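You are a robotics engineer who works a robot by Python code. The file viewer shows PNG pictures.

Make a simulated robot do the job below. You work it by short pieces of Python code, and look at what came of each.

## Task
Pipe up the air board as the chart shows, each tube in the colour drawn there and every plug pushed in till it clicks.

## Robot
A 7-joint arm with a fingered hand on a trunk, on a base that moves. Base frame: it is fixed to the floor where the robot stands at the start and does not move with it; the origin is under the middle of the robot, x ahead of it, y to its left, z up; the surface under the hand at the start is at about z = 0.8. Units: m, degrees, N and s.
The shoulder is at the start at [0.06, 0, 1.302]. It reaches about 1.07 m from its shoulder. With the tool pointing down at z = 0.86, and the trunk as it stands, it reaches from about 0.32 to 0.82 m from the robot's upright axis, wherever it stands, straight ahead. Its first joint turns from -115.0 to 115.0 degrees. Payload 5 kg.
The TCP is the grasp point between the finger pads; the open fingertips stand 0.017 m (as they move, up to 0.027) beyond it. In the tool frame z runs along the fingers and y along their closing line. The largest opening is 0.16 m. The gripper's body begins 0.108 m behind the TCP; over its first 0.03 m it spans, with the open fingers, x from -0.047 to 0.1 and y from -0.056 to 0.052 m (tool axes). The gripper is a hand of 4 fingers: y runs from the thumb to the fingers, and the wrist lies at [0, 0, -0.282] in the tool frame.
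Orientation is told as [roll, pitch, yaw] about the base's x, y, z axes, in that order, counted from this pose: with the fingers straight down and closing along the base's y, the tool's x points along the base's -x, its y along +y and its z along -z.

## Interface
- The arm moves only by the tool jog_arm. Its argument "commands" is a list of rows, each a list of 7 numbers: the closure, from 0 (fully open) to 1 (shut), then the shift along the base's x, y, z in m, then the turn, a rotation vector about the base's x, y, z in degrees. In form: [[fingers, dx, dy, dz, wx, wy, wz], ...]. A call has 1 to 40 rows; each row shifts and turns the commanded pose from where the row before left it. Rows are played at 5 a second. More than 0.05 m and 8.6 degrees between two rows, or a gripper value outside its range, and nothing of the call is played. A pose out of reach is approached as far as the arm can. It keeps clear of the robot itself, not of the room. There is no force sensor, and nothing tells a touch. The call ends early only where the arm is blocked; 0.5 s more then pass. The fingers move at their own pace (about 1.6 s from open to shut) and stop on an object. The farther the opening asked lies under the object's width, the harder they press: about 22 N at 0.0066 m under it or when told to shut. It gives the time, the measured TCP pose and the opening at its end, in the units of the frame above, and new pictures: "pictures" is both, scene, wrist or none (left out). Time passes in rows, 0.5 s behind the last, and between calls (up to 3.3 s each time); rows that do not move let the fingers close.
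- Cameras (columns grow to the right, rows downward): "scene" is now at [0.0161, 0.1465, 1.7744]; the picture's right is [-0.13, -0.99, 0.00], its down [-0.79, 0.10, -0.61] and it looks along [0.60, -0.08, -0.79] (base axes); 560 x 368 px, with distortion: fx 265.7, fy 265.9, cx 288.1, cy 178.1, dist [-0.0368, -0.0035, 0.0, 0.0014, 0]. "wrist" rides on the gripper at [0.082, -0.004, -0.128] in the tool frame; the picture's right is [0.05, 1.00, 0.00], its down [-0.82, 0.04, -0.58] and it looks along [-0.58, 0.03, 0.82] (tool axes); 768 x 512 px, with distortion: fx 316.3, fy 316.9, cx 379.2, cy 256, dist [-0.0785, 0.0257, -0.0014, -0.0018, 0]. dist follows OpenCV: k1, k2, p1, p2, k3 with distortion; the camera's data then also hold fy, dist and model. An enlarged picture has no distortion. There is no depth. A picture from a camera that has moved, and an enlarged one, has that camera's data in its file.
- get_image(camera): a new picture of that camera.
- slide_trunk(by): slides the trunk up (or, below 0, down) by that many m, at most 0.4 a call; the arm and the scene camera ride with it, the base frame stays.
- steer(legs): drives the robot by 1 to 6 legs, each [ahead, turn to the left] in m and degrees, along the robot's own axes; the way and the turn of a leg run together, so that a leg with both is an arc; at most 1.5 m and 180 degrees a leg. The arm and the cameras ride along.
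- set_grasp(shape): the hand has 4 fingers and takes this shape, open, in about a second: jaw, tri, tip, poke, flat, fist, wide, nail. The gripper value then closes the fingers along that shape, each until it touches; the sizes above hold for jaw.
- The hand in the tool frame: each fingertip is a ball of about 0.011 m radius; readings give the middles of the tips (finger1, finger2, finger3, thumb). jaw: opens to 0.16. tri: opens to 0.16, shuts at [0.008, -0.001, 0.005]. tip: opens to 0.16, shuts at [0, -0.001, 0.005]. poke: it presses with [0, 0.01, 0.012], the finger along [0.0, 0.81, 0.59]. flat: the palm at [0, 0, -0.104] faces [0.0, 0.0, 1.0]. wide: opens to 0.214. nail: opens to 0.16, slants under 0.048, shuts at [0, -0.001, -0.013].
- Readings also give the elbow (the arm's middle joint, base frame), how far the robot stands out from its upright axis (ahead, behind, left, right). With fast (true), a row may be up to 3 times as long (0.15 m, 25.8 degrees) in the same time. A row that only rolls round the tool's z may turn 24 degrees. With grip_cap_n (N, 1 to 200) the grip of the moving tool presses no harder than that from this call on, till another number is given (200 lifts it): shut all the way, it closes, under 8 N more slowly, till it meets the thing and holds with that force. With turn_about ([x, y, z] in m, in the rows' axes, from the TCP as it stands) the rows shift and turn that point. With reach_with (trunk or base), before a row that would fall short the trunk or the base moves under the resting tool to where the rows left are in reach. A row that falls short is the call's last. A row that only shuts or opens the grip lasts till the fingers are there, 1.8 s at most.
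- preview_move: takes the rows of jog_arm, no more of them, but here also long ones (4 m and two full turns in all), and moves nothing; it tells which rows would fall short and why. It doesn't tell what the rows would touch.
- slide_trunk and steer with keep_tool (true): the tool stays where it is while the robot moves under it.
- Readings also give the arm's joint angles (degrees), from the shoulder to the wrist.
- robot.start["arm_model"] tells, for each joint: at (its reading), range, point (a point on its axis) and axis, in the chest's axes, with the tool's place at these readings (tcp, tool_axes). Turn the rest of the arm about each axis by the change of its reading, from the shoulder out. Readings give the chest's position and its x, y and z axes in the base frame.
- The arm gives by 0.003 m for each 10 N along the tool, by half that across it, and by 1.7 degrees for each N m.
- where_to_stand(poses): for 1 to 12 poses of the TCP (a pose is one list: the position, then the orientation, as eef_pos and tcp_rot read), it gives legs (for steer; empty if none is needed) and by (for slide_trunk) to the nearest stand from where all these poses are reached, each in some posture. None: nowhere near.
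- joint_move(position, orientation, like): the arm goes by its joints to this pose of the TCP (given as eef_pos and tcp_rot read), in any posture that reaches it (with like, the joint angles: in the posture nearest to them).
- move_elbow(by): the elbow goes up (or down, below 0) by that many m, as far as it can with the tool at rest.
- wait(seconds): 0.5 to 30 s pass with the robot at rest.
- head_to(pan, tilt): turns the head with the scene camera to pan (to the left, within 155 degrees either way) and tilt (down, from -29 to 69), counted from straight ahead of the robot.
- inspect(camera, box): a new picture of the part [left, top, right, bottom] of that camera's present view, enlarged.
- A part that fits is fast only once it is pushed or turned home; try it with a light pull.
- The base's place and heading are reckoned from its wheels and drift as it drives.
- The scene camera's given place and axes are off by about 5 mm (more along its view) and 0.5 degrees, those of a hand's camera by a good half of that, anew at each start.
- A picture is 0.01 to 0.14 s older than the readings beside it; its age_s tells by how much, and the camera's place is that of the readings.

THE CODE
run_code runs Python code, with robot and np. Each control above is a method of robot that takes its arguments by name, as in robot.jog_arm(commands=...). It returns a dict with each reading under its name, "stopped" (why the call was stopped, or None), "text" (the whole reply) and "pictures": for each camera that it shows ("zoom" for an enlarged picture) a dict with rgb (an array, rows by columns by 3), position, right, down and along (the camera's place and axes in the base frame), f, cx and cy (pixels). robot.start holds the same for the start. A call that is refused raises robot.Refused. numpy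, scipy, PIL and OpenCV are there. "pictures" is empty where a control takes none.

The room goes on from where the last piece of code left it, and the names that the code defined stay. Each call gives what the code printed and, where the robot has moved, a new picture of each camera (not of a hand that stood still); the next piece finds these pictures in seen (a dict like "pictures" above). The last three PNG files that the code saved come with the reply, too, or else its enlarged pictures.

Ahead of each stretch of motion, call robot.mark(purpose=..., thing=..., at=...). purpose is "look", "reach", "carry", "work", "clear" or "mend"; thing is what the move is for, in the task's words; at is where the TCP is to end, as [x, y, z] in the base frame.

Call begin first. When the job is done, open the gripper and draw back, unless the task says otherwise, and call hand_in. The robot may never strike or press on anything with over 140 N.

Request:
begin()

```text
The code runs in /workdir/runs/start0.
clock: 0.0
eef_pos: [0.3916, -0.3339, 1.1423]
tcp_rot: [0.0, 0.0, 0.1]
opening: 0.1598
shape: jaw
fingertips: [[0.0304, 0.0897, 0.0065], [0.0005, 0.0897, 0.006], [-0.0297, 0.0908, 0.0065], [0.0003, -0.0921, 0.004]]
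joint angles: [41.7, 17.4, -4.0, 114.7, -13.2, 55.9, -151.4]
elbow: [0.1726, -0.1036, 1.659]
trunk travel left (down, up): [-0.911, 0.079]
robot x, y, heading: [-0.0029, -0.002, -0.2]
stands out: [0.458, 0.302, 0.345, 0.442]
chest position: [-0.0005, -0.0004, 1.3018]
chest axes: [[1.0, 0.0, 0.0], [0.0, 1.0, 0.0], [0.0, 0.0, 1.0]]
head pan, tilt: [-7.5, 52.6]
at 0 s; pictures: scene, wrist
```

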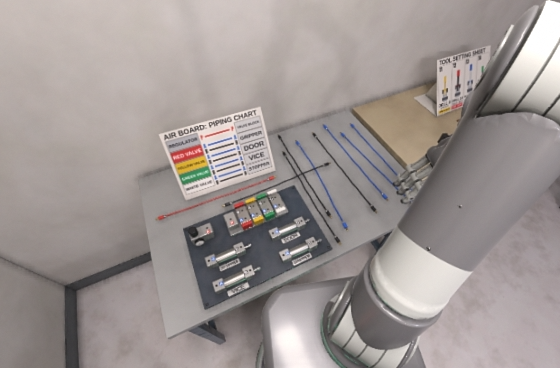

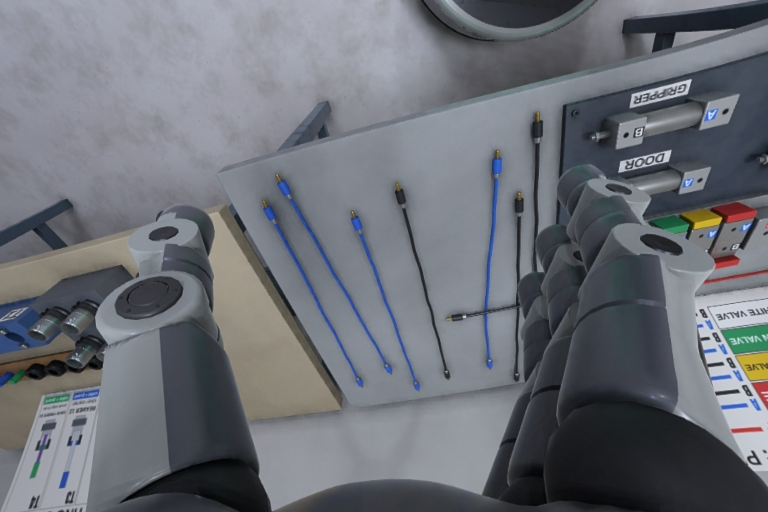

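```python
print(robot.start.keys())
print(robot.start['arm_model'])
from PIL import Image
def zoom(cam,box,name):
    r=robot.inspect(camera=cam,box=box)
    p=r['pictures']['zoom']
    Image.fromarray(p['rgb']).save(name)
    return p
z1=zoom('scene',[150,100,280,205],'z1.png')
z2=zoom('scene',[175,180,340,315],'z2.png')
z3=zoom('scene',[260,110,410,250],'z3.png')
print({k:(v if k!='rgb' else v.shape) for k,v in z1.items()})
print({k:(v if k!='rgb' else v.shape) for k,v in robot.start['pictures']['scene'].items()})
```

```text
dict_keys(['stopped', 'text', 'clock', 'eef_pos', 'tcp_rot', 'opening', 'shape', 'fingertips', 'joint angles', 'elbow', 'trunk travel left (down, up)', 'robot x, y, heading', 'stands out', 'chest position', 'chest axes', 'head pan, tilt', 'pictures', 'arm_model'])
{'at': [41.68, 17.42, -4.0, 114.74, -13.21, 55.9, -151.45], 'range': [[-112.0, 112.0], [-18.0, 155.0], [-147.0, 147.0], [2.0, 147.0], [-164.0, 164.0], [-164.0, 164.0], [-172.0, 172.0]], 'point': [[0.06, 0.0, -0.0999], [0.06, 0.0001, 0.0001], [0.0859, -0.023, 0.1108], [0.1727, -0.104, 0.3574], [0.2559, -0.1903, 0.3024], [0.3923, -0.3343, 0.1231], [0.3923, -0.3343, 0.0531]], 'axis': [[0.0, 0.0, -1.0], [0.6649, 0.7469, 0.0], [0.2236, -0.199, 0.9541], [0.713, 0.7009, -0.0209], [0.51, -0.5388, -0.6705], [0.7609, 0.4139, -0.4997], [0.0004, 0.0003, -1.0]], 'slides': [False, False, False, False, False, False, False], 'tcp': [0.3924, -0.3342, -0.1586], 'tool_axes': [[-1.0, 0.0001, -0.0004], [0.0001, 1.0, 0.0003], [0.0004, 0.0003, -1.0]]}
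{'position': array([0.0161, 0.1465, 1.7744]), 'right': array([-0.1309, -0.9914,  0.    ]), 'down': array([-0.7873,  0.104 , -0.6078]), 'along': array([ 0.6026, -0.0795, -0.7941]), 'f': 921.1, 'cx': 537.2, 'cy': 274.6, 'age_s': 0.131, 'rgb': (369, 560, 3)}
{'position': array([0.0161, 0.1465, 1.7744]), 'right': array([-0.1309, -0.9914,  0.    ]), 'down': array([-0.7873,  0.104 , -0.6078]), 'along': array([ 0.6026, -0.0795, -0.7941]), 'f': 265.7, 'cx': 288.1, 'cy': 178.1, 'fy': 265.9, 'dist': array([-0.0368, -0.0035,  0.    ,  0.0014,  0.    ]), 'model': 'radial', 'age_s': 0.131, 'rgb': (368, 560, 3)}
at 0 s; pictures: z1.png, z2.png, z3.png
```

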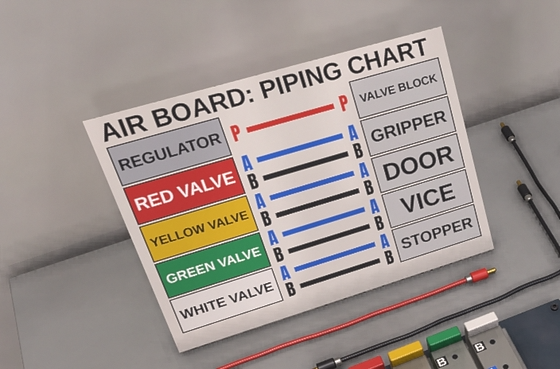

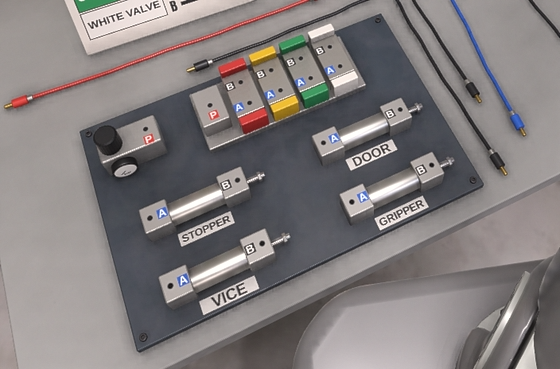

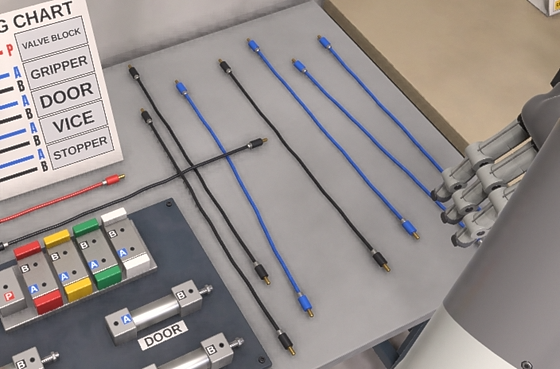

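```python
z4=zoom('scene',[220,185,290,235],'z4.png')
z5=zoom('wrist',[470,90,570,230],'z5.png')
z6=zoom('wrist',[570,70,768,290],'z6.png')
print({k:(v if k!='rgb' else v.shape) for k,v in z5.items()})
```

```text
{'position': array([ 0.3099, -0.3383,  1.2701]), 'right': array([-5.180e-02,  9.987e-01,  6.000e-04]), 'down': array([0.8153, 0.042 , 0.5776]), 'along': array([ 0.5768,  0.0304, -0.8164]), 'f': 1103.8, 'cx': -124.6, 'cy': 603.0, 'age_s': 0.128, 'rgb': (512, 768, 3)}
at 0 s; pictures: z4.png, z5.png, z6.png
```

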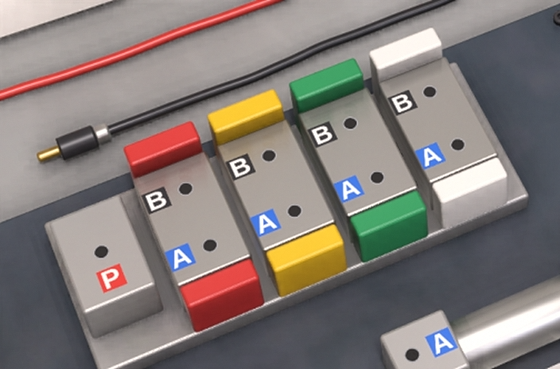

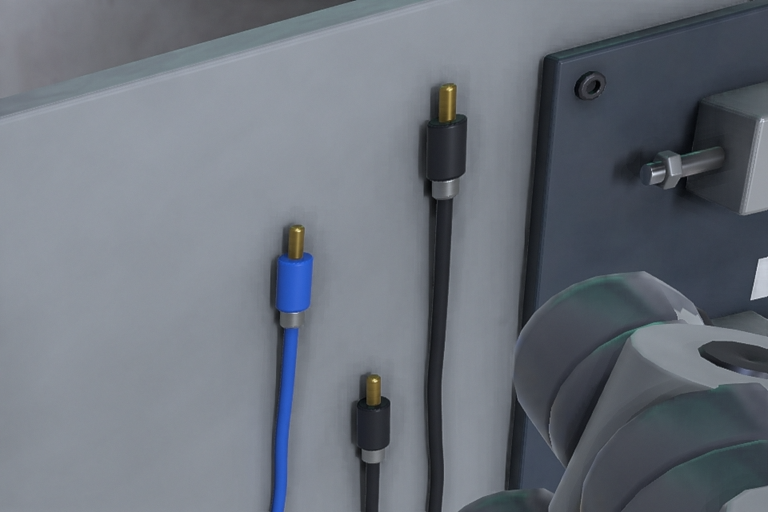

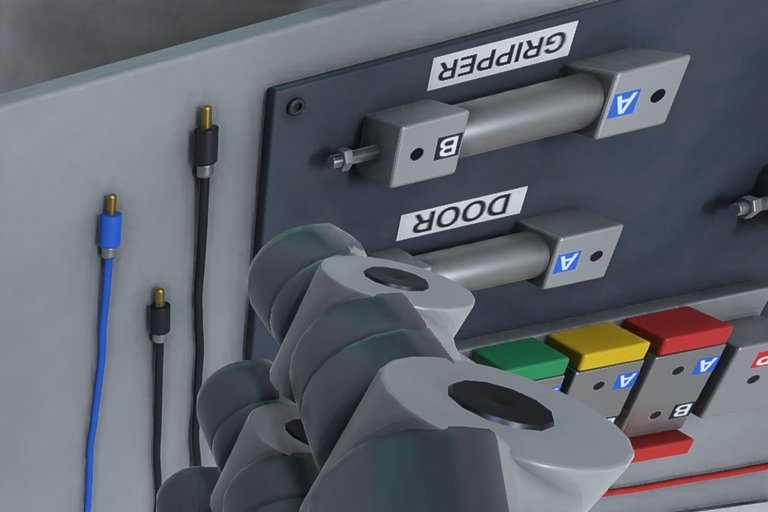

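```python
z7=zoom('scene',[190,115,250,185],'z7.png')
z8=zoom('scene',[180,215,260,305],'z8.png')
z9=zoom('scene',[260,205,340,275],'z9.png')
```

```text
at 0 s; pictures: z7.png, z8.png, z9.png
```

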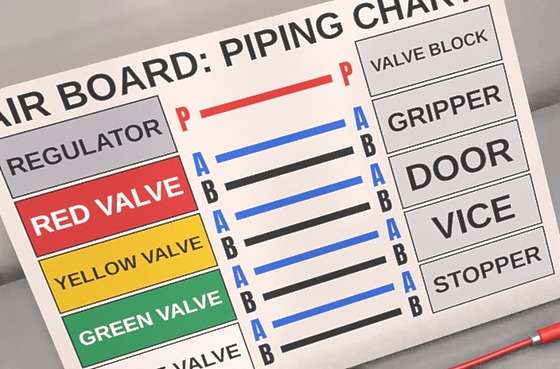

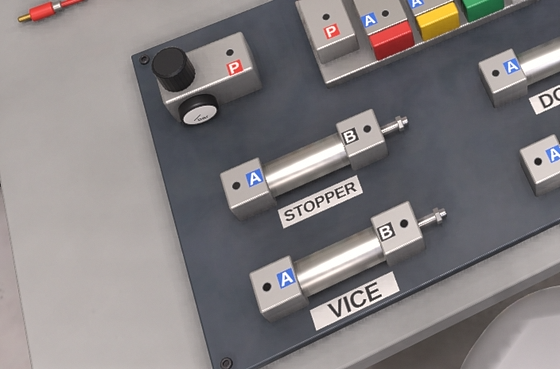

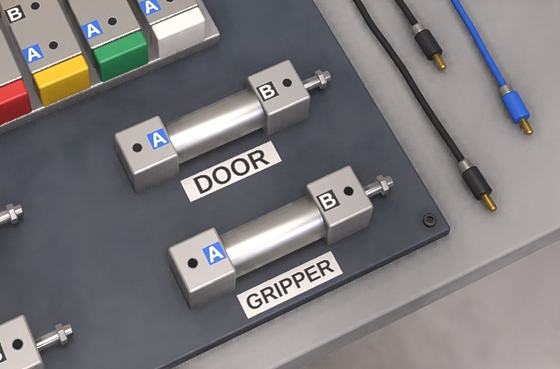

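```python
import cv2, json
from scipy.spatial.transform import Rotation as Rot
np.set_printoptions(precision=4,suppress=True,linewidth=160)
def Rc(p): return np.array([p['right'],p['down'],p['along']]).T
def ray(p,uv):
    u,v=uv
    if 'dist' in p and p['dist'] is not None:
        K=np.array([[p['f'],0,p['cx']],[0,p.get('fy',p['f']),p['cy']],[0,0,1]])
        xy=cv2.undistortPoints(np.array([[[u,v]]],float),K,np.array(p['dist'],float)).ravel()
    else: xy=np.array([(u-p['cx'])/p['f'],(v-p['cy'])/p['f']])
    d=Rc(p)@np.array([xy[0],xy[1],1.0]); return np.array(p['position']),d/np.linalg.norm(d)
def proj(p,X):
    X=np.atleast_2d(X).astype(float); c=(X-p['position'])@Rc(p)
    if 'dist' in p and p['dist'] is not None:
        K=np.array([[p['f'],0,p['cx']],[0,p.get('fy',p['f']),p['cy']],[0,0,1]])
        uv,_=cv2.projectPoints(c,np.zeros(3),np.zeros(3),K,np.array(p['dist'],float)); return uv.reshape(-1,2).squeeze()
    return np.stack([p['f']*c[:,0]/c[:,2]+p['cx'],p['f']*c[:,1]/c[:,2]+p['cy']],1).squeeze()
def onz(p,uv,z):
    o,d=ray(p,uv); return o+d*(z-o[2])/d[2]
def tri(obs):
    A=np.zeros((3,3));b=np.zeros(3);rs=[]
    for p,uv in obs:
        o,d=ray(p,uv);M=np.eye(3)-np.outer(d,d);A+=M;b+=M@o;rs.append((o,M))
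    X=np.linalg.solve(A,b); return X,[round(float(np.linalg.norm(M@(X-o))),4) for o,M in rs]
print('gripB',tri([(z9,(348,190)),(z6,(416,154))]))
print('gripA',tri([(z9,(192,263)),(z6,(657,96))]))
print('doorA',tri([(z9,(137,148)),(z6,(596,256))]))
print('redA',tri([(z4,(209,245)),(z6,(678,371))]))
print('redB',tri([(z4,(185,189)),(z6,(655,415))]))
print('yelA',tri([(z4,(294,211)),(z6,(599,385))]))
print('P',tri([(z4,(101,252)),(z6,(753,380))]))
print('screw',tri([(z9,(430,219)),(z6,(296,106))]))
print('blk tip',tri([(z9,(493,209)),(z5,(448,86))]))
print('blk body',tri([(z9,(477,182)),(z5,(446,148))]))
print('blk collar',tri([(z9,(465,164)),(z5,(445,188))]))
print('blu tip',tri([(z9,(530,133)),(z5,(297,228))]))
print('blu body',tri([(z9,(515,106)),(z5,(294,284))]))
print('blk2 body',tri([(z9,(428,43)),(z5,(373,424))]))
```

```text
gripB (array([ 0.4023, -0.0003,  0.8516]), [0.0094, 0.0094])
gripA (array([0.3643, 0.1151, 0.8534]), [0.0085, 0.0085])
doorA (array([0.455 , 0.145 , 0.8518]), [0.0079, 0.0079])
redA (array([0.5275, 0.2452, 0.8616]), [0.0071, 0.0071])
redB (array([0.5639, 0.2572, 0.8606]), [0.007, 0.007])
yelA (array([0.542 , 0.1998, 0.8609]), [0.0075, 0.0075])
P (array([0.531 , 0.3015, 0.8621]), [0.0067, 0.0067])
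screw (array([ 0.3862, -0.0605,  0.8187]), [0.0101, 0.0101])
blk tip (array([ 0.3909, -0.1099,  0.8101]), [0.0104, 0.0104])
blk body (array([ 0.4131, -0.103 ,  0.8101]), [0.0101, 0.0101])
blk collar (array([ 0.4286, -0.0976,  0.8091]), [0.0102, 0.0102])
blu tip (array([ 0.4479, -0.1528,  0.8072]), [0.01, 0.01])
blu body (array([ 0.472 , -0.1474,  0.806 ]), [0.01, 0.01])
blk2 body (array([ 0.536 , -0.0926,  0.8044]), [0.0096, 0.0096])
at 0 s; pictures: none, as the robot has not moved
```

```python
z10=zoom('scene',[150,165,240,225],'z10.png')
z11=zoom('scene',[265,115,365,181],'z11.png')
z12=zoom('wrist',[240,160,560,400],'z12.png')
ports_px={'P':(z4,(101,252)),'redA':(z4,(209,245)),'redB':(z4,(185,189)),'yelA':(z4,(294,211)),'yelB':(z4,(268,156)),'grnA':(z4,(377,178)),'grnB':(z4,(350,124)),'whtA':(z4,(457,145)),'whtB':(z4,(429,92)),
'reg':(z8,(230,52)),'stopA':(z8,(236,186)),'stopB':(z8,(367,129)),'viceA':(z8,(267,287)),'viceB':(z8,(403,223)),'doorA':(z9,(137,148)),'doorB':(z9,(287,83)),'gripA':(z9,(192,263)),'gripB':(z9,(348,190))}
for k,(p,uv) in ports_px.items():
    print(k,onz(p,uv,0.85 if k[:4] in('stop','vice','door','grip') else 0.858))
```

```text
P [0.541 0.303 0.858]
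redA [0.5377 0.2462 0.858 ]
redB [0.5737 0.258  0.858 ]
yelA [0.5524 0.2004 0.858 ]
yelB [0.5887 0.2124 0.858 ]
grnA [0.567  0.1545 0.858 ]
grnB [0.6034 0.1664 0.858 ]
whtA [0.5821 0.1092 0.858 ]
whtB [0.6187 0.1209 0.858 ]
reg [0.5154 0.393  0.858 ]
stopA [0.3871 0.3829 0.85  ]
stopB [0.425  0.2672 0.85  ]
viceA [0.297 0.353 0.85 ]
viceB [0.3353 0.2384 0.85  ]
doorA [0.4646 0.146  0.85  ]
doorB [0.5024 0.0302 0.85  ]
gripA [0.3745 0.1169 0.85  ]
gripB [0.4129 0.001  0.85  ]
at 0 s; pictures: z10.png, z11.png, z12.png
```

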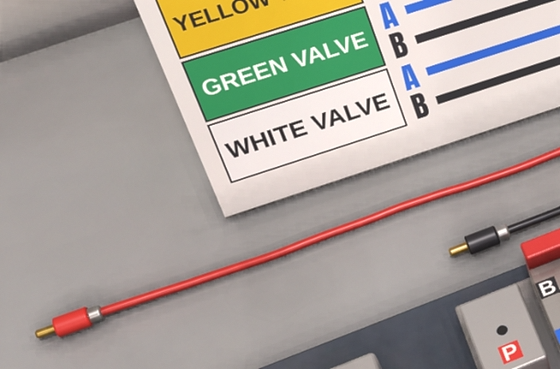

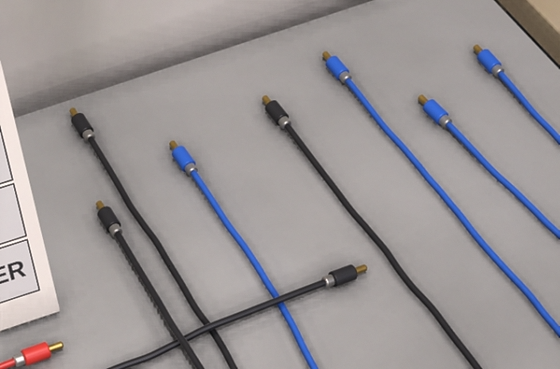

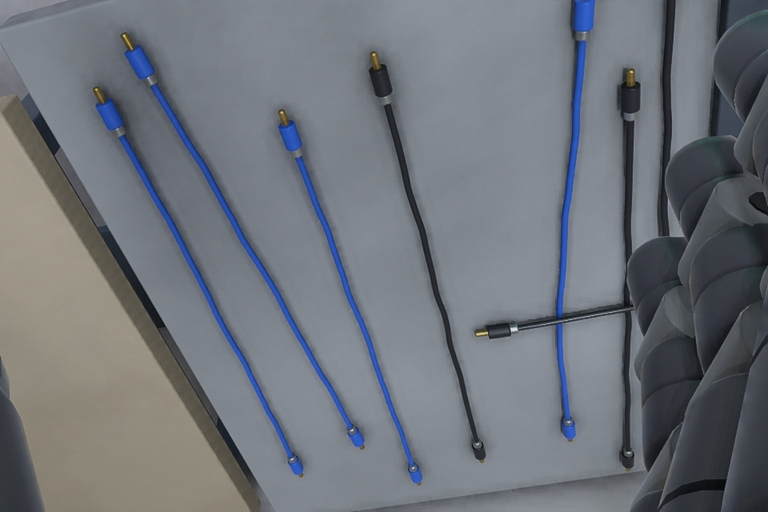

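```python
Z=0.8075
pl={'red_L':(z10,(72,322)),'red_R':(z11,(37,353)),'kX_L':(z10,(481,240)),'kX_R':(z11,(343,275)),
'k1_far':(z11,(108,219)),'k2_far':(z11,(81,124)),'b1_far':(z11,(182,157)),'k3_far':(z11,(275,112)),'b2_far':(z11,(336,67)),'b3_far':(z11,(435,111)),'b4_far':(z11,(488,60)),
'k1_near':(z9,(477,182)),'k2_near':(z9,(428,43)),'b1_near':(z9,(515,106)),'k3_near':(z3,(381,261)),'b2_near':(z3,(410,228))}
PS={k:onz(p,uv,Z) for k,(p,uv) in pl.items()}
plw={'k1_near':(z5,(446,148)),'k2_near':(z12,(630,99)),'b1_near':(z5,(294,284)),'k3_near':(z12,(380,81)),'b2_near':(z12,(290,136)),'b3_near':(z12,(139,62)),'b4_near':(z12,(109,114)),
'b4_far':(z12,(296,466)),'b3_far':(z12,(356,437)),'b2_far':(z12,(415,474)),'k3_far':(z12,(479,451)),'b1_far':(z12,(569,430)),'k2_far':(z12,(627,459)),'kX_R':(z12,(499,330))}
PW={k:onz(p,uv,Z) for k,(p,uv) in plw.items()}
for k in sorted(set(PS)|set(PW)): print(k,PS.get(k),PW.get(k))
for a,b in[('red_L','red_R'),('kX_L','kX_R'),('k1_near','k1_far'),('k2_near','k2_far'),('k3_near','k3_far'),('b1_near','b1_far'),('b2_near','b2_far')]: print(a,np.linalg.norm(PS[a]-PS[b]))
for t in['b1','b2','b3','b4','k2','k3']: print(t,np.linalg.norm(PW[t+'_near']-PW[t+'_far']))
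print('chart',onz(z1,(179,352),0.8),onz(z1,(494,249),0.8))
S0=robot.start['pictures']['scene'];W0=robot.start['pictures']['wrist']
for uv in [(138,176),(162,340),(349,111),(400,222)]: print(onz(S0,uv,0.8))
print('board',[onz(z2,uv,0.812) for uv in [(80,130),(136,351),(483,183),(379,15)]])
import importlib
for m in ['mujoco','matplotlib','numba','sklearn','skimage','torch']:
    print(m, importlib.util.find_spec(m) is not None)
```

```text
b1_far [ 0.9671 -0.0274  0.8075] [ 0.9439 -0.0364  0.8075]
b1_near [ 0.4821 -0.1461  0.8075] [ 0.4612 -0.1515  0.8075]
b2_far [ 1.0679 -0.1932  0.8075] [ 1.0409 -0.2035  0.8075]
b2_near [ 0.5935 -0.356   0.8075] [ 0.5722 -0.3624  0.8075]
b3_far [ 0.9958 -0.2722  0.8075] [ 0.9697 -0.2813  0.8075]
b3_near None [ 0.5142 -0.4769  0.8075]
b4_far [ 1.0584 -0.3413  0.8075] [ 1.0314 -0.3504  0.8075]
b4_near None [ 0.5596 -0.5061  0.8075]
k1_far [0.8998 0.049  0.8075] None
k1_near [ 0.4248 -0.1018  0.8075] [ 0.4038 -0.106   0.8075]
k2_far [1.022  0.0594 0.8075] [0.9966 0.0482 0.8075]
k2_near [ 0.5452 -0.092   0.8075] [ 0.5254 -0.0972  0.8075]
k3_far [ 1.0142 -0.123   0.8075] [ 0.9896 -0.133   0.8075]
k3_near [ 0.5386 -0.2875  0.8075] [ 0.5203 -0.2939  0.8075]
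kX_L [0.644  0.3261 0.8075] None
kX_R [ 0.8091 -0.1426  0.8075] [ 0.7852 -0.1493  0.8075]
red_L [0.6147 0.6001 0.8075] None
red_R [0.7596 0.1251 0.8075] None
red_L 0.4965905645107236
kX_L 0.4968820831692541
k1_near 0.498403560221253
k2_near 0.5002548629312089
k3_near 0.5032584280625195
b1_near 0.4993044600118564
b2_near 0.5015306799305487
b1 0.4962769710539874
b2 0.4949129052110489
b3 0.49570996349030794
b4 0.4967988989929571
k2 0.49308929477100416
k3 0.49609530147538067
chart [0.6933 0.5094 0.8   ] [0.8067 0.1015 0.8   ]
[0.8605 0.7492 0.8   ]
[0.1608 0.5361 0.8   ]
[ 1.1911 -0.3615  0.8   ]
[ 0.4693 -0.3784  0.8   ]
board [array([0.5511, 0.502 , 0.812 ]), array([0.2363, 0.401 , 0.812 ]), array([ 0.3921, -0.0721,  0.812 ]), array([0.7013, 0.0318, 0.812 ])]
mujoco True
matplotlib False
numba False
sklearn False
skimage False
torch False
at 0 s; pictures: none, as the robot has not moved
```

```python
AM=robot.start['arm_model']
q_at=np.array(AM['at']);JP=np.array(AM['point']);JA=np.array(AM['axis']);JA/=np.linalg.norm(JA,axis=1)[:,None]
JR=np.array(AM['range']);TCP0=np.array(AM['tcp']);TA0=np.array(AM['tool_axes']).T
def rotm(a,ang):
    K=np.array([[0,-a[2],a[1]],[a[2],0,-a[0]],[-a[1],a[0],0]]);return np.eye(3)+np.sin(ang)*K+(1-np.cos(ang))*K@K
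def fk(q):
    R=np.eye(3);t=np.zeros(3);ps=[];ax=[]
    for i in range(7):
        ps.append(R@JP[i]+t);ax.append(R@JA[i])
        Ri=rotm(JA[i],np.radians(q[i]-q_at[i]));t=t+R@(JP[i]-Ri@JP[i]);R=R@Ri
    return R@TCP0+t,R@TA0,np.array(ps),np.array(ax)
R0=np.diag([-1.,1,-1])
def rpy2R(r): return Rot.from_euler('xyz',r,degrees=True).as_matrix()@R0
def R2rpy(R): return Rot.from_matrix(R@R0.T).as_euler('xyz',degrees=True)
def Ryp(yaw,pitch): return rpy2R([0,pitch,yaw])
print(Ryp(0,50), Ryp(0,-35))
def ik(p,R,q0,it=60,w=None):
    q=np.array(q0,float)
    for _ in range(it):
        pp,RR,ps,ax=fk(q)
        e=np.r_[p-pp,0.3*Rot.from_matrix(R@RR.T).as_rotvec()]
        if np.linalg.norm(e)<1e-4: return q,True
        J=np.vstack([np.cross(ax,pp-ps).T,0.3*ax.T])
        dq=np.degrees(J.T@np.linalg.solve(J@J.T+1e-4*np.eye(6),e))
        dq*=min(1,15/np.abs(dq).max())
        q=np.clip(q+dq,JR[:,0],JR[:,1])
    return q,False
rng=np.random.default_rng(0)
def iks(p,R,n=25):
    out=[]
    for _ in range(n):
        q0=rng.uniform(JR[:,0],JR[:,1]);q0[0]=-np.degrees(np.arctan2(p[1],p[0]));q0[1]=rng.uniform(10,80);q0[2]=rng.uniform(-40,40);q0[3]=rng.uniform(40,120)
        q,ok=ik(p,R,q0)
        if ok: out.append(q)
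    return out
chest=np.array([0,0,1.3018])
for nm,yaw in [('k1_near',18),('k2_near',18),('b1_near',14),('k3_near',19),('b2_near',19),('b4_near',18)]:
  for th in (45,55):
    p=PW[nm]+[0,0,0.005]
    print(nm,th,robot.where_to_stand(poses=[list(p)+[0,th,yaw]])['text'].replace('\n',' | ')[:200])
for nm,p in [('gripA',[0.365,0.115,0.87]),('gripB',[0.40,0.0,0.87]),('viceA',[0.29,0.35,0.87]),('doorB',[0.49,0.03,0.87]),('whtB',[0.61,0.12,0.87])]:
  for yaw in (18,60,108,-30):
    print(nm,yaw,robot.where_to_stand(poses=[list(p)+[0,-38,yaw]])['text'].replace('\n',' | ')[:200])
z13=zoom('scene',[170,240,400,368],'z13.png')
```

```text
[[-0.6428  0.     -0.766 ]
 [ 0.      1.      0.    ]
 [ 0.766   0.     -0.6428]] [[-0.8192  0.      0.5736]
 [ 0.      1.      0.    ]
 [-0.5736  0.     -0.8192]]
k1_near 45 legs: [] | by: 0.0
k1_near 55 legs: [] | by: -0.1
k2_near 45 legs: [[0.075, 0.0]] | by: -0.1
k2_near 55 legs: [[0.15, 0.0]] | by: 0.0
b1_near 45 legs: [[0.075, 0.0]] | by: 0.0
b1_near 55 legs: [[0.075, 0.0]] | by: -0.1
k3_near 45 legs: [[0.15, 0.0]] | by: 0.0
k3_near 55 legs: [[0.15, 0.0]] | by: -0.1
b2_near 45 legs: [[0.0, -26.6], [0.1677, 0.0], [0.0, 26.6]] | by: -0.1
b2_near 55 legs: [[0.0, -33.7], [0.2704, 0.0], [0.0, 33.7]] | by: 0.0
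b4_near 45 legs: [[0.0, -33.7], [0.2704, 0.0], [0.0, 33.7]] | by: 0.0
b4_near 55 legs: [[0.0, -33.7], [0.2704, 0.0], [0.0, 33.7]] | by: -0.1
gripA 18 legs: [[-0.075, 0.0]] | by: 0.0
gripA 60 legs: [] | by: 0.0
gripA 108 legs: [] | by: 0.0
gripA -30 legs: [] | by: 0.0
gripB 18 legs: [[0.0, -90.0], [-0.075, 0.0], [0.0, 90.0]] | by: 0.0
gripB 60 legs: [] | by: 0.0
gripB 108 legs: [] | by: 0.0
gripB -30 legs: [[-0.075, 0.0]] | by: 0.0
viceA 18 legs: [] | by: 0.0
viceA 60 legs: [[0.0, -90.0], [0.075, 0.0], [0.0, 90.0]] | by: 0.0
viceA 108 legs: [] | by: 0.0
viceA -30 legs: [] | by: 0.0
doorB 18 legs: [] | by: 0.0
doorB 60 legs: [] | by: 0.0
doorB 108 legs: [] | by: 0.0
doorB -30 legs: [] | by: 0.0
whtB 18 legs: [] | by: 0.0
whtB 60 legs: [] | by: 0.0
whtB 108 legs: [] | by: -0.1
whtB -30 legs: [] | by: 0.0
at 0 s; pictures: scene, wrist, z13.png
```

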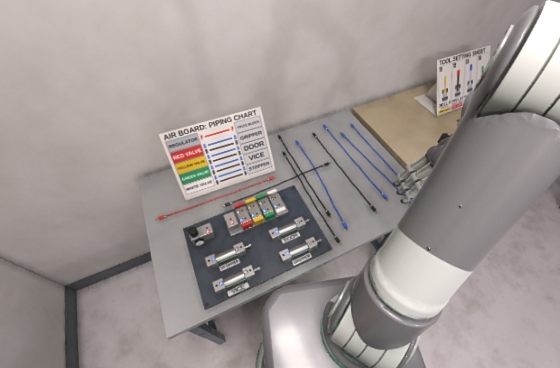

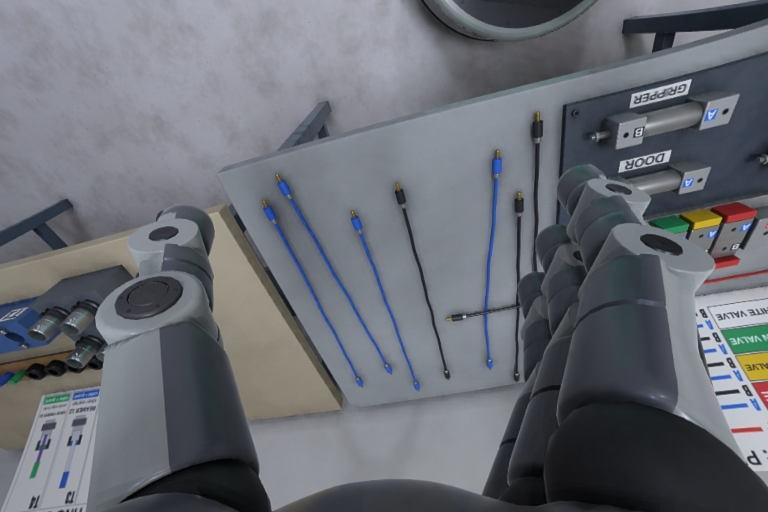

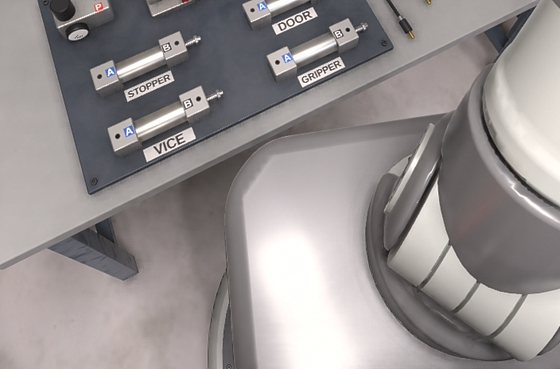

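```python
robot.mark(purpose='reach',thing='red tube plug',at=[0.6,0.59,0.812])
r=robot.set_grasp(shape='tip');print(r['text'])
z14=zoom('scene',[380,125,470,215],'z14.png')
```

```text
clock: 0.9
eef_pos: [0.3916, -0.3339, 1.1423]
tcp_rot: [0.0, 0.0, 0.1]
opening: 0.1598
shape: tip
fingertips: [[0.0297, 0.1235, -0.0136], [0.0005, 0.0897, 0.006], [-0.03, 0.1246, -0.0145], [0.0004, -0.0933, 0.0037]]
joint angles: [41.7, 17.4, -4.0, 114.7, -13.2, 55.9, -151.5]
elbow: [0.1726, -0.1036, 1.659]
trunk travel left (down, up): [-0.911, 0.079]
robot x, y, heading: [-0.0029, -0.002, -0.2]
stands out: [0.458, 0.302, 0.345, 0.443]
chest position: [-0.0004, -0.0005, 1.3018]
chest axes: [[1.0, 0.0, 0.0], [0.0, 1.0, 0.0001], [0.0, -0.0001, 1.0]]
head pan, tilt: [-7.5, 52.6]
at 1 s; pictures: scene, wrist, z14.png
```

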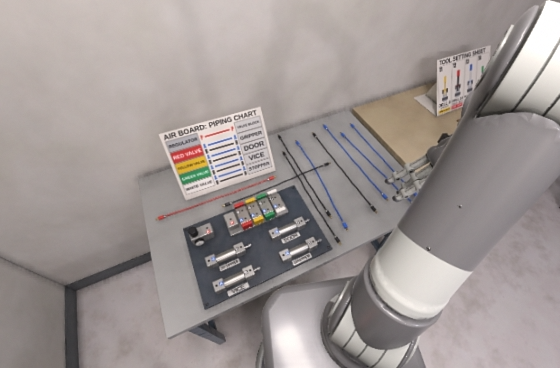

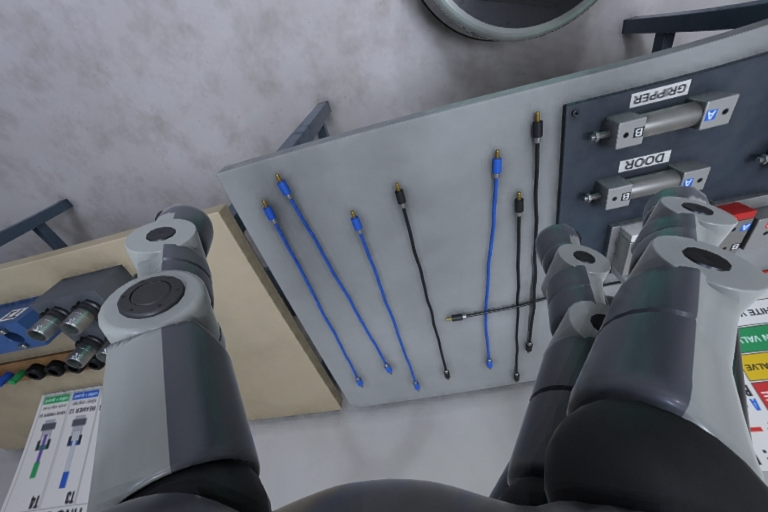

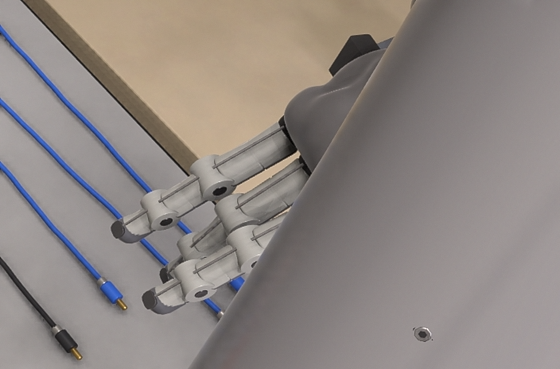

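```python
from scipy.optimize import least_squares
AB=np.radians(18.0);U=np.array([np.cos(AB),np.sin(AB),0]);V=np.array([-np.sin(AB),np.cos(AB),0]);ZZ=np.array([0,0,1.])
def uv(p): return np.array([p@U,p@V,p[2]])
def xyz(u,v,z): return u*U+v*V+z*ZZ
BL=onz(z1,(179,352),0.802);BR=onz(z1,(494,249),0.802)
e=(BR-BL)/np.linalg.norm(BR-BL)
for B,px in((BL,(84,121)),(BR,(441,27))):
    o,d=ray(z1,px);t=((B-o)@e)/(d@e);print(uv(B),uv(o+t*d))
def res(x):
    n=np.cross(ZZ,e);w=n*np.sin(x[0])+ZZ*np.cos(x[0])
    return np.r_[proj(z1,BL+w*x[1])-(84,121),proj(z1,BR+w*x[1])-(441,27)]
s=least_squares(res,[0.3,0.25]);print(np.degrees(s.x[0]),s.x[1],s.fun)
for k in PS: print(k,uv(PS[k]), uv(PW[k]) if k in PW else '')
print(uv(onz(z10,(38,333),Z)),uv(onz(z10,(96,314),Z)))
z15=zoom('scene',[150,195,210,255],'z15.png')
print(robot.preview_move(commands=[[0.8,0.2,0.85,-0.15,0,0,-70]])['text'])
```

```text
[0.8152 0.27   0.802 ] [0.9682 0.2634 1.0599]
[ 0.7971 -0.1522  0.802 ] [ 0.948  -0.1586  1.0624]
30.34397897497824 0.30048644747192466 [-0.3669 -0.1589 -0.1626  0.3656]
red_L [0.77   0.3808 0.8075] 
red_R [ 0.7611 -0.1157  0.8075] 
kX_L [0.7133 0.1111 0.8075] 
kX_R [ 0.7254 -0.3856  0.8075] [ 0.7007 -0.3847  0.8075]
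k1_far [ 0.8709 -0.2314  0.8075] 
k2_far [ 0.9904 -0.2594  0.8075] [ 0.9627 -0.2621  0.8075]
b1_far [ 0.9113 -0.3249  0.8075] [ 0.8865 -0.3263  0.8075]
k3_far [ 0.9265 -0.4304  0.8075] [ 0.9001 -0.4323  0.8075]
b2_far [ 0.9559 -0.5137  0.8075] [ 0.9271 -0.5152  0.8075]
b3_far [ 0.863  -0.5667  0.8075] [ 0.8353 -0.5672  0.8075]
b4_far [ 0.9012 -0.6516  0.8075] [ 0.8726 -0.6519  0.8075]
k1_near [ 0.3725 -0.2281  0.8075] [ 0.3513 -0.2256  0.8075]
k2_near [ 0.4901 -0.256   0.8075] [ 0.4697 -0.2548  0.8075]
b1_near [ 0.4134 -0.2879  0.8075] [ 0.3918 -0.2866  0.8075]
k3_near [ 0.4234 -0.4398  0.8075] [ 0.404  -0.4403  0.8075]
b2_near [ 0.4545 -0.522   0.8075] [ 0.4322 -0.5215  0.8075]
[0.7713 0.4028 0.8075] [0.7693 0.365  0.8075]
every row is in reach
fingertips at the last pose, as now bent (base frame): [[0.699, 0.586, 1.007], [0.677, 0.546, 0.986], [0.719, 0.53, 1.007], [0.505, 0.484, 0.989]]
at 1 s; pictures: scene, wrist, z15.png
```

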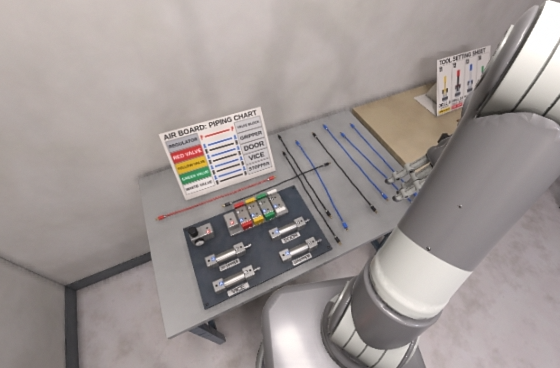

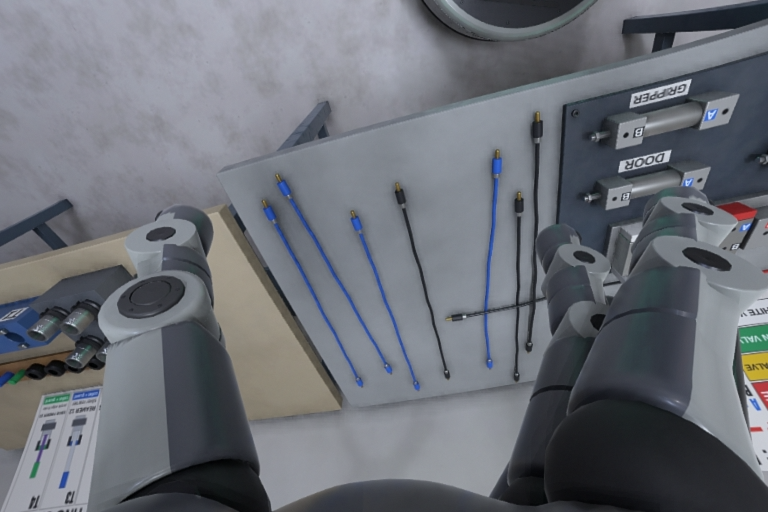

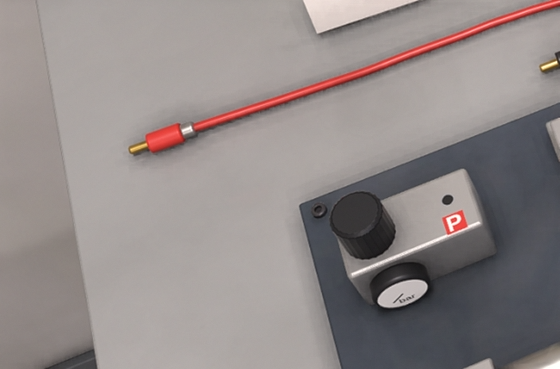

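```python
SH=np.array([0.06,0,0]);LW=0.282
def wrist_of(p,R): return p-LW*R[:,2]
def swivel(q):
    _,_,ps,_=fk(q);S=SH;E=ps[3];W=ps[5];n=(W-S)/np.linalg.norm(W-S)
    up=ZZ-n*(n@ZZ);up/=np.linalg.norm(up);lf=np.cross(up,n);e=E-S
    return np.degrees(np.arctan2(e@lf,e@up))
def ik_sw(p,R,sw=0):
    """all wrist branches for an elbow swivel (left +); p in chest frame"""
    W=wrist_of(p,R)
    def f(x):
        q=np.r_[x,0,50,0];_,_,ps,_=fk(q);return np.r_[ps[5]-W,0.003*(swivel(q)-sw)]
    s=least_squares(f,[-np.degrees(np.arctan2(W[1],W[0]-.06))-sw*0.5,45,sw*0.5,80])
    if s.cost>1e-7: return []
    out=[]
    _,_,ps,ax=fk(np.r_[s.x,0,50,0]);cb=ax[4]@R[:,2];c6=(cb-0.25)/0.75
    if c6<-1: return []
    for sg in(1,-1):
        j6=sg*np.degrees(np.arccos(min(1,c6)))
        _,R1,_,ax=fk(np.r_[s.x,0,j6,0]);a=ax[4]
        z1_=R1[:,2]-a*(a@R1[:,2]);z2_=R[:,2]-a*(a@R[:,2])
        j5=np.degrees(np.arctan2(a@np.cross(z1_,z2_),z1_@z2_))
        _,R2,_,ax=fk(np.r_[s.x,j5,j6,0]);a=ax[6]
        j7=np.degrees(np.arctan2(a@np.cross(R2[:,0],R[:,0]),R2[:,0]@R[:,0]))
        out.append(np.r_[s.x,j5,j6,j7])
    return out
np.set_printoptions(precision=0)
for name,p,pit in [('pick2',xyz(0.44,-0.33,0.812),50),('valve',xyz(0.6,0,0.875),-40),('cyl',xyz(0.383,0.123,0.865),-40)]:
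    print(name)
    for yaw in range(-162,200,30):
        print(yaw,ik_sw(p-chest,Ryp(yaw,pit)))
np.set_printoptions(precision=4)
```

```text
pick2
-162 [array([  44.,   71.,   -0.,  118.,  107.,   64., -118.]), array([ 44.,  71.,  -0., 118., -38., -64.,  97.])]
-132 [array([ 47.,  73.,  -0., 101.,  64.,  59., -98.]), array([ 47.,  73.,  -0., 101., -84., -59., 114.])]
-102 [array([ 43.,  78.,  -0.,  80.,  26.,  75., -90.]), array([  43.,   78.,   -0.,   80., -112.,  -75.,  132.])]
-72 [array([ 36.,  86.,  -0.,  58.,  -2.,  97., -99.]), array([  36.,   86.,   -0.,   58., -123.,  -97.,  140.])]
-42 [array([  27.,   95.,   -0.,   37.,  -29.,  119., -120.]), array([  27.,   95.,   -0.,   37., -128., -119.,  141.])]
-12 [array([  18.,   98.,   -0.,   32.,  -49.,  125., -139.]), array([  18.,   98.,   -0.,   32., -141., -125.,  129.])]
18 [array([   9.,   90.,   -0.,   49.,  -54.,  106., -141.]), array([   9.,   90.,   -0.,   49., -167., -106.,  106.])]
48 [array([   2.,   81.,   -0.,   71.,  -62.,   83., -136.]), array([  2.,  81.,  -0.,  71., 166., -83.,  92.])]
78 [array([  -4.,   74.,   -0.,   93.,  -82.,   64., -122.]), array([ -4.,  74.,  -0.,  93., 132., -64.,  92.])]
108 [array([  -4.,   71.,   -0.,  112., -123.,   60., -102.]), array([ -4.,  71.,  -0., 112.,  89., -60., 110.])]
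138 [array([   6.,   73.,   -0.,  125., -172.,   76., -100.]), array([  6.,  73.,  -0., 125.,  51., -76., 122.])]
168 [array([  28.,   73.,   -0.,  127.,  143.,   83., -120.]), array([ 28.,  73.,  -0., 127.,  11., -83., 108.])]
198 [array([  44.,   71.,   -0.,  118.,  107.,   64., -118.]), array([ 44.,  71.,  -0., 118., -38., -64.,  97.])]
valve
-162 [array([-19.,  85.,  -0.,  43., -36., 113.,  54.]), array([ -19.,   85.,   -0.,   43., -142., -113.,  -52.])]
-132 [array([-27.,  81.,  -0.,  51., -46., 105.,  41.]), array([ -27.,   81.,   -0.,   51., -161., -105.,  -73.])]
-102 [array([-33.,  73.,  -0.,  68., -53.,  85.,  38.]), array([-33.,  73.,  -0.,  68., 176., -85., -93.])]
-72 [array([-38.,  66.,  -0.,  88., -65.,  63.,  42.]), array([ -38.,   66.,   -0.,   88.,  149.,  -63., -104.])]
-42 [array([-39.,  60.,  -0., 107., -94.,  46.,  56.]), array([-39.,  60.,  -0., 107., 110., -46., -99.])]
-12 [array([ -34.,   57.,   -0.,  121., -144.,   45.,   76.]), array([-34.,  57.,  -0., 121.,  60., -45., -81.])]
18 [array([-21.,  56.,  -0., 127., 170.,  50.,  77.]), array([-21.,  56.,  -0., 127.,  16., -50., -77.])]
48 [array([ -7.,  56.,  -0., 122., 127.,  45.,  80.]), array([ -7.,  56.,  -0., 122., -30., -45., -77.])]
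78 [array([ -1.,  59.,  -0., 109.,  76.,  45.,  97.]), array([ -1.,  59.,  -0., 109., -80., -45., -59.])]
108 [array([ -1.,  65.,  -0.,  91.,  35.,  61., 104.]), array([  -1.,   65.,   -0.,   91., -112.,  -61.,  -43.])]
138 [array([-6., 72., -0., 71.,  7., 82., 95.]), array([  -6.,   72.,   -0.,   71., -126.,  -82.,  -38.])]
168 [array([-12.,  80.,  -0.,  52., -17., 102.,  76.]), array([ -12.,   80.,   -0.,   52., -133., -102.,  -41.])]
198 [array([-19.,  85.,  -0.,  43., -36., 113.,  54.]), array([ -19.,   85.,   -0.,   43., -142., -113.,  -52.])]
cyl
-162 [array([-34.,  63.,  -0.,  98.,  -7.,  68.,  77.]), array([ -34.,   63.,   -0.,   98., -150.,  -68.,  -65.])]
-132 [array([-44.,  64.,  -0.,  96., -23.,  70.,  69.]), array([ -44.,   64.,   -0.,   96., -164.,  -70.,  -72.])]
-102 [array([-54.,  62.,  -0., 101., -36.,  65.,  64.]), array([-54.,  62.,  -0., 101., 179., -65., -81.])]
-72 [array([-63.,  60.,  -0., 111., -53.,  55.,  66.]), array([-63.,  60.,  -0., 111., 156., -55., -85.])]
-42 [array([-70.,  58.,  -0., 123., -81.,  46.,  80.]), array([-70.,  58.,  -0., 123., 123., -46., -76.])]
-12 [array([ -72.,   58.,   -0.,  137., -126.,   51.,   98.]), array([-72.,  58.,  -0., 137.,  81., -51., -55.])]
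18 [array([ -62.,   63.,   -0.,  147., -171.,   75.,   92.]), array([-62.,  63.,  -0., 147.,  51., -75., -46.])]
48 [array([-35.,  65.,  -0., 149., 145.,  88.,  56.]), array([-35.,  65.,  -0., 149.,  17., -88., -72.])]
78 [array([-14.,  61.,  -0., 143., 117.,  63.,  47.]), array([-14.,  61.,  -0., 143., -28., -63., -99.])]
108 [array([-11.,  58.,  -0., 131.,  81.,  46.,  65.]), array([-11.,  58.,  -0., 131., -75., -46., -91.])]
138 [array([-16.,  58.,  -0., 118.,  41.,  49.,  82.]), array([ -16.,   58.,   -0.,  118., -113.,  -49.,  -72.])]
168 [array([-24.,  61.,  -0., 106.,  13.,  60.,  84.]), array([ -24.,   61.,   -0.,  106., -135.,  -60.,  -64.])]
198 [array([-34.,  63.,  -0.,  98.,  -7.,  68.,  77.]), array([ -34.,   63.,   -0.,   98., -150.,  -68.,  -65.])]
at 1 s; pictures: none, as the robot has not moved
```

```python
for z in (1.2,1.15,1.1,1.05):
    print(z,[uv(onz(z13,px,z)) for px in [(262,143),(228,195),(440,118)]])
LAST={'r':r}
def cur():
    r=LAST['r'];return np.array(r['eef_pos']),rpy2R(r['tcp_rot'])
def Rg(yaw,pitch,roll=0):
    """roll>0 lifts the finger side, about the horizontal pin axis"""
    a=np.array([-np.cos(np.radians(yaw)),-np.sin(np.radians(yaw)),0])
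    return rotm(a,np.radians(-roll))@Ryp(yaw,pitch)
print(Rg(0,50,5))
from scipy.interpolate import PchipInterpolator
from scipy.spatial.transform import RotationSpline
def path_rows(p0,R0_,g0,wps,step=0.04,rstep=7.0,ease=True):
    """wps: list of (pos,R,grip). smooth path through them -> rows"""
    P=[p0]+[np.array(w[0],float) for w in wps];Rs=[R0_]+[w[1] for w in wps];G=[g0]+[w[2] for w in wps]
    T=[0]
    for i in range(1,len(P)):
        a=np.degrees(Rot.from_matrix(Rs[i]@Rs[i-1].T).magnitude())
        T.append(T[-1]+max(np.linalg.norm(P[i]-P[i-1])/step,a/rstep,0.3))
    T=np.array(T);fp=PchipInterpolator(T,np.array(P));RR=Rot.from_matrix(np.array(Rs))
    from scipy.spatial.transform import Slerp
    fr=Slerp(T,RR)
    n=max(1,int(np.ceil(T[-1])))+(1 if ease and T[-1]>2 else 0)
    while True:
        if ease and n>3:
            w=np.ones(n);w[0]=w[-1]=0.5;s=np.r_[0,np.cumsum(w)]/w.sum()
        else: s=np.linspace(0,1,n+1)
        ts=np.clip(s*T[-1],0,T[-1]);ps=fp(ts);rs=fr(ts);gs=np.interp(ts,T,G)
        rows=[[float(gs[i+1])]+list(map(float,ps[i+1]-ps[i]))+list(map(float,(rs[i+1]*rs[i].inv()).as_rotvec(degrees=True))) for i in range(n)]
        A=np.array(rows)
        if np.linalg.norm(A[:,1:4],axis=1).max()<0.0495 and np.linalg.norm(A[:,4:],axis=1).max()<8.5: return rows
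        n+=1
GR={'g':0.0}
def show(r):
    print('t',r['clock'],'stop',r['stopped'],'uvz',uv(np.array(r['eef_pos'])),'rot',r['tcp_rot'],'open',r['opening'],'q',r['joint angles'],'chest',r['chest position'])
def jog(rows,**kw):
    r=robot.jog_arm(commands=rows,**kw);LAST['r']=r;GR['g']=rows[-1][0];show(r)
    if r['stopped']: print(r['text'])
    return r
def plan(wps,**kw):
    p,R=cur();return path_rows(p,R,GR['g'],wps,**kw)
def prev(rows):
    t=robot.preview_move(commands=rows)['text'];print(len(rows),'rows:',t);return t
pr=xyz(0.755,0.378,0.812)
for dz in (0,-0.06,-0.1,-0.15): print(dz,ik_sw(pr-chest-[0,0,dz],Rg(-72,50,5)))
wps=[(xyz(0.41,-0.11,1.07),Rg(-12,10),0),(xyz(0.53,0.12,1.03),Rg(-40,26),0),(xyz(0.70,0.33,0.96),Rg(-66,44,4),0.5),(pr+[0,0,0.05],Rg(-72,50,5),0.8),(pr,Rg(-72,50,5),0.8)]
rows=plan(wps);rr=robot.preview_move(commands=rows[:40]);print(len(rows),rr)
```

```text
1.2 [array([0.2065, 0.0905, 1.2   ]), array([0.181 , 0.1328, 1.2   ]), array([ 0.1574, -0.0616,  1.2   ])]
1.15 [array([0.2192, 0.0866, 1.15  ]), array([0.1914, 0.1327, 1.15  ]), array([ 0.1659, -0.0787,  1.15  ])]
1.1 [array([0.2319, 0.0828, 1.1   ]), array([0.2019, 0.1325, 1.1   ]), array([ 0.1743, -0.0957,  1.1   ])]
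1.05 [array([0.2446, 0.079 , 1.05  ]), array([0.2124, 0.1324, 1.05  ]), array([ 0.1827, -0.1128,  1.05  ])]
[[-0.6428  0.     -0.766 ]
 [-0.0668  0.9962  0.056 ]
 [ 0.7631  0.0872 -0.6403]]
0 [array([-32.8191,  97.0988,  -0.0256,  32.8875,  48.8895,  61.9235, -47.955 ]), array([-32.8191,  97.0988,  -0.0256,  32.8875, -97.7038, -61.9235, 165.4456])]
-0.06 [array([-32.8182,  86.156 ,  -0.0172,  46.2373,  50.9379,  60.7625, -50.377 ]), array([-32.8182,  86.156 ,  -0.0172,  46.2373, -96.3767, -60.7625, 162.3021])]
-0.1 [array([-32.818 ,  80.382 ,  -0.0154,  51.8607,  50.8053,  60.8325, -50.2223]), array([-32.818 ,  80.382 ,  -0.0154,  51.8607, -96.466 , -60.8325, 162.5002])]
-0.15 [array([-32.8179,  74.0301,  -0.0141,  56.919 ,  49.6929,  61.4484, -48.911 ]), array([-32.8179,  74.0301,  -0.0141,  56.919 , -97.1963, -61.4484, 164.1937])]
28 {'stopped': None, 'text': 'every row is in reach\nfingertips at the last pose, as now bent (base frame): [[0.714, 0.638, 0.855], [0.686, 0.625, 0.816], [0.73, 0.602, 0.81], [0.513, 0.567, 0.802]]', 'every row is in reach': '', 'fingertips at the last pose, as now bent (base frame)': [[0.714, 0.638, 0.855], [0.686, 0.625, 0.816], [0.73, 0.602, 0.81], [0.513, 0.567, 0.802]], 'pictures': {}}
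at 1 s; pictures: scene, wrist
```

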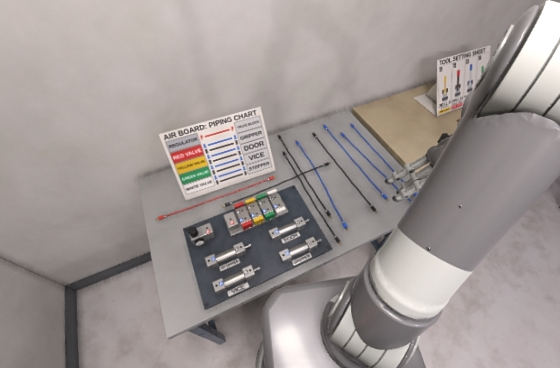

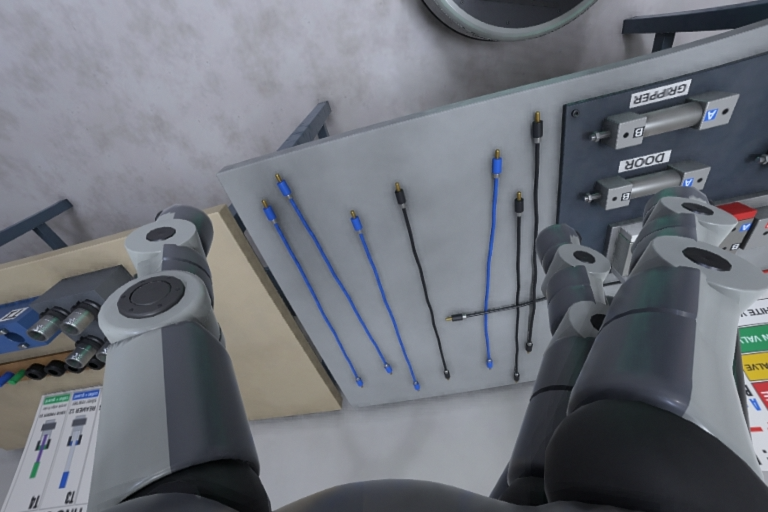

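```python
robot.mark(purpose='reach',thing='red tube, left plug',at=list(map(float,pr)))
r=jog(plan(wps[:1]))
```

```text
t 3.6 stop None uvz [ 0.4101 -0.1106  1.0711] rot [0.0, 10.1, -12.2] open 0.1598 q [6.1, 19.2, 8.5, 127.7, -13.5, 50.3, -88.6] chest [-0.0004, -0.0004, 1.3018]
at 4 s; pictures: scene, wrist
```

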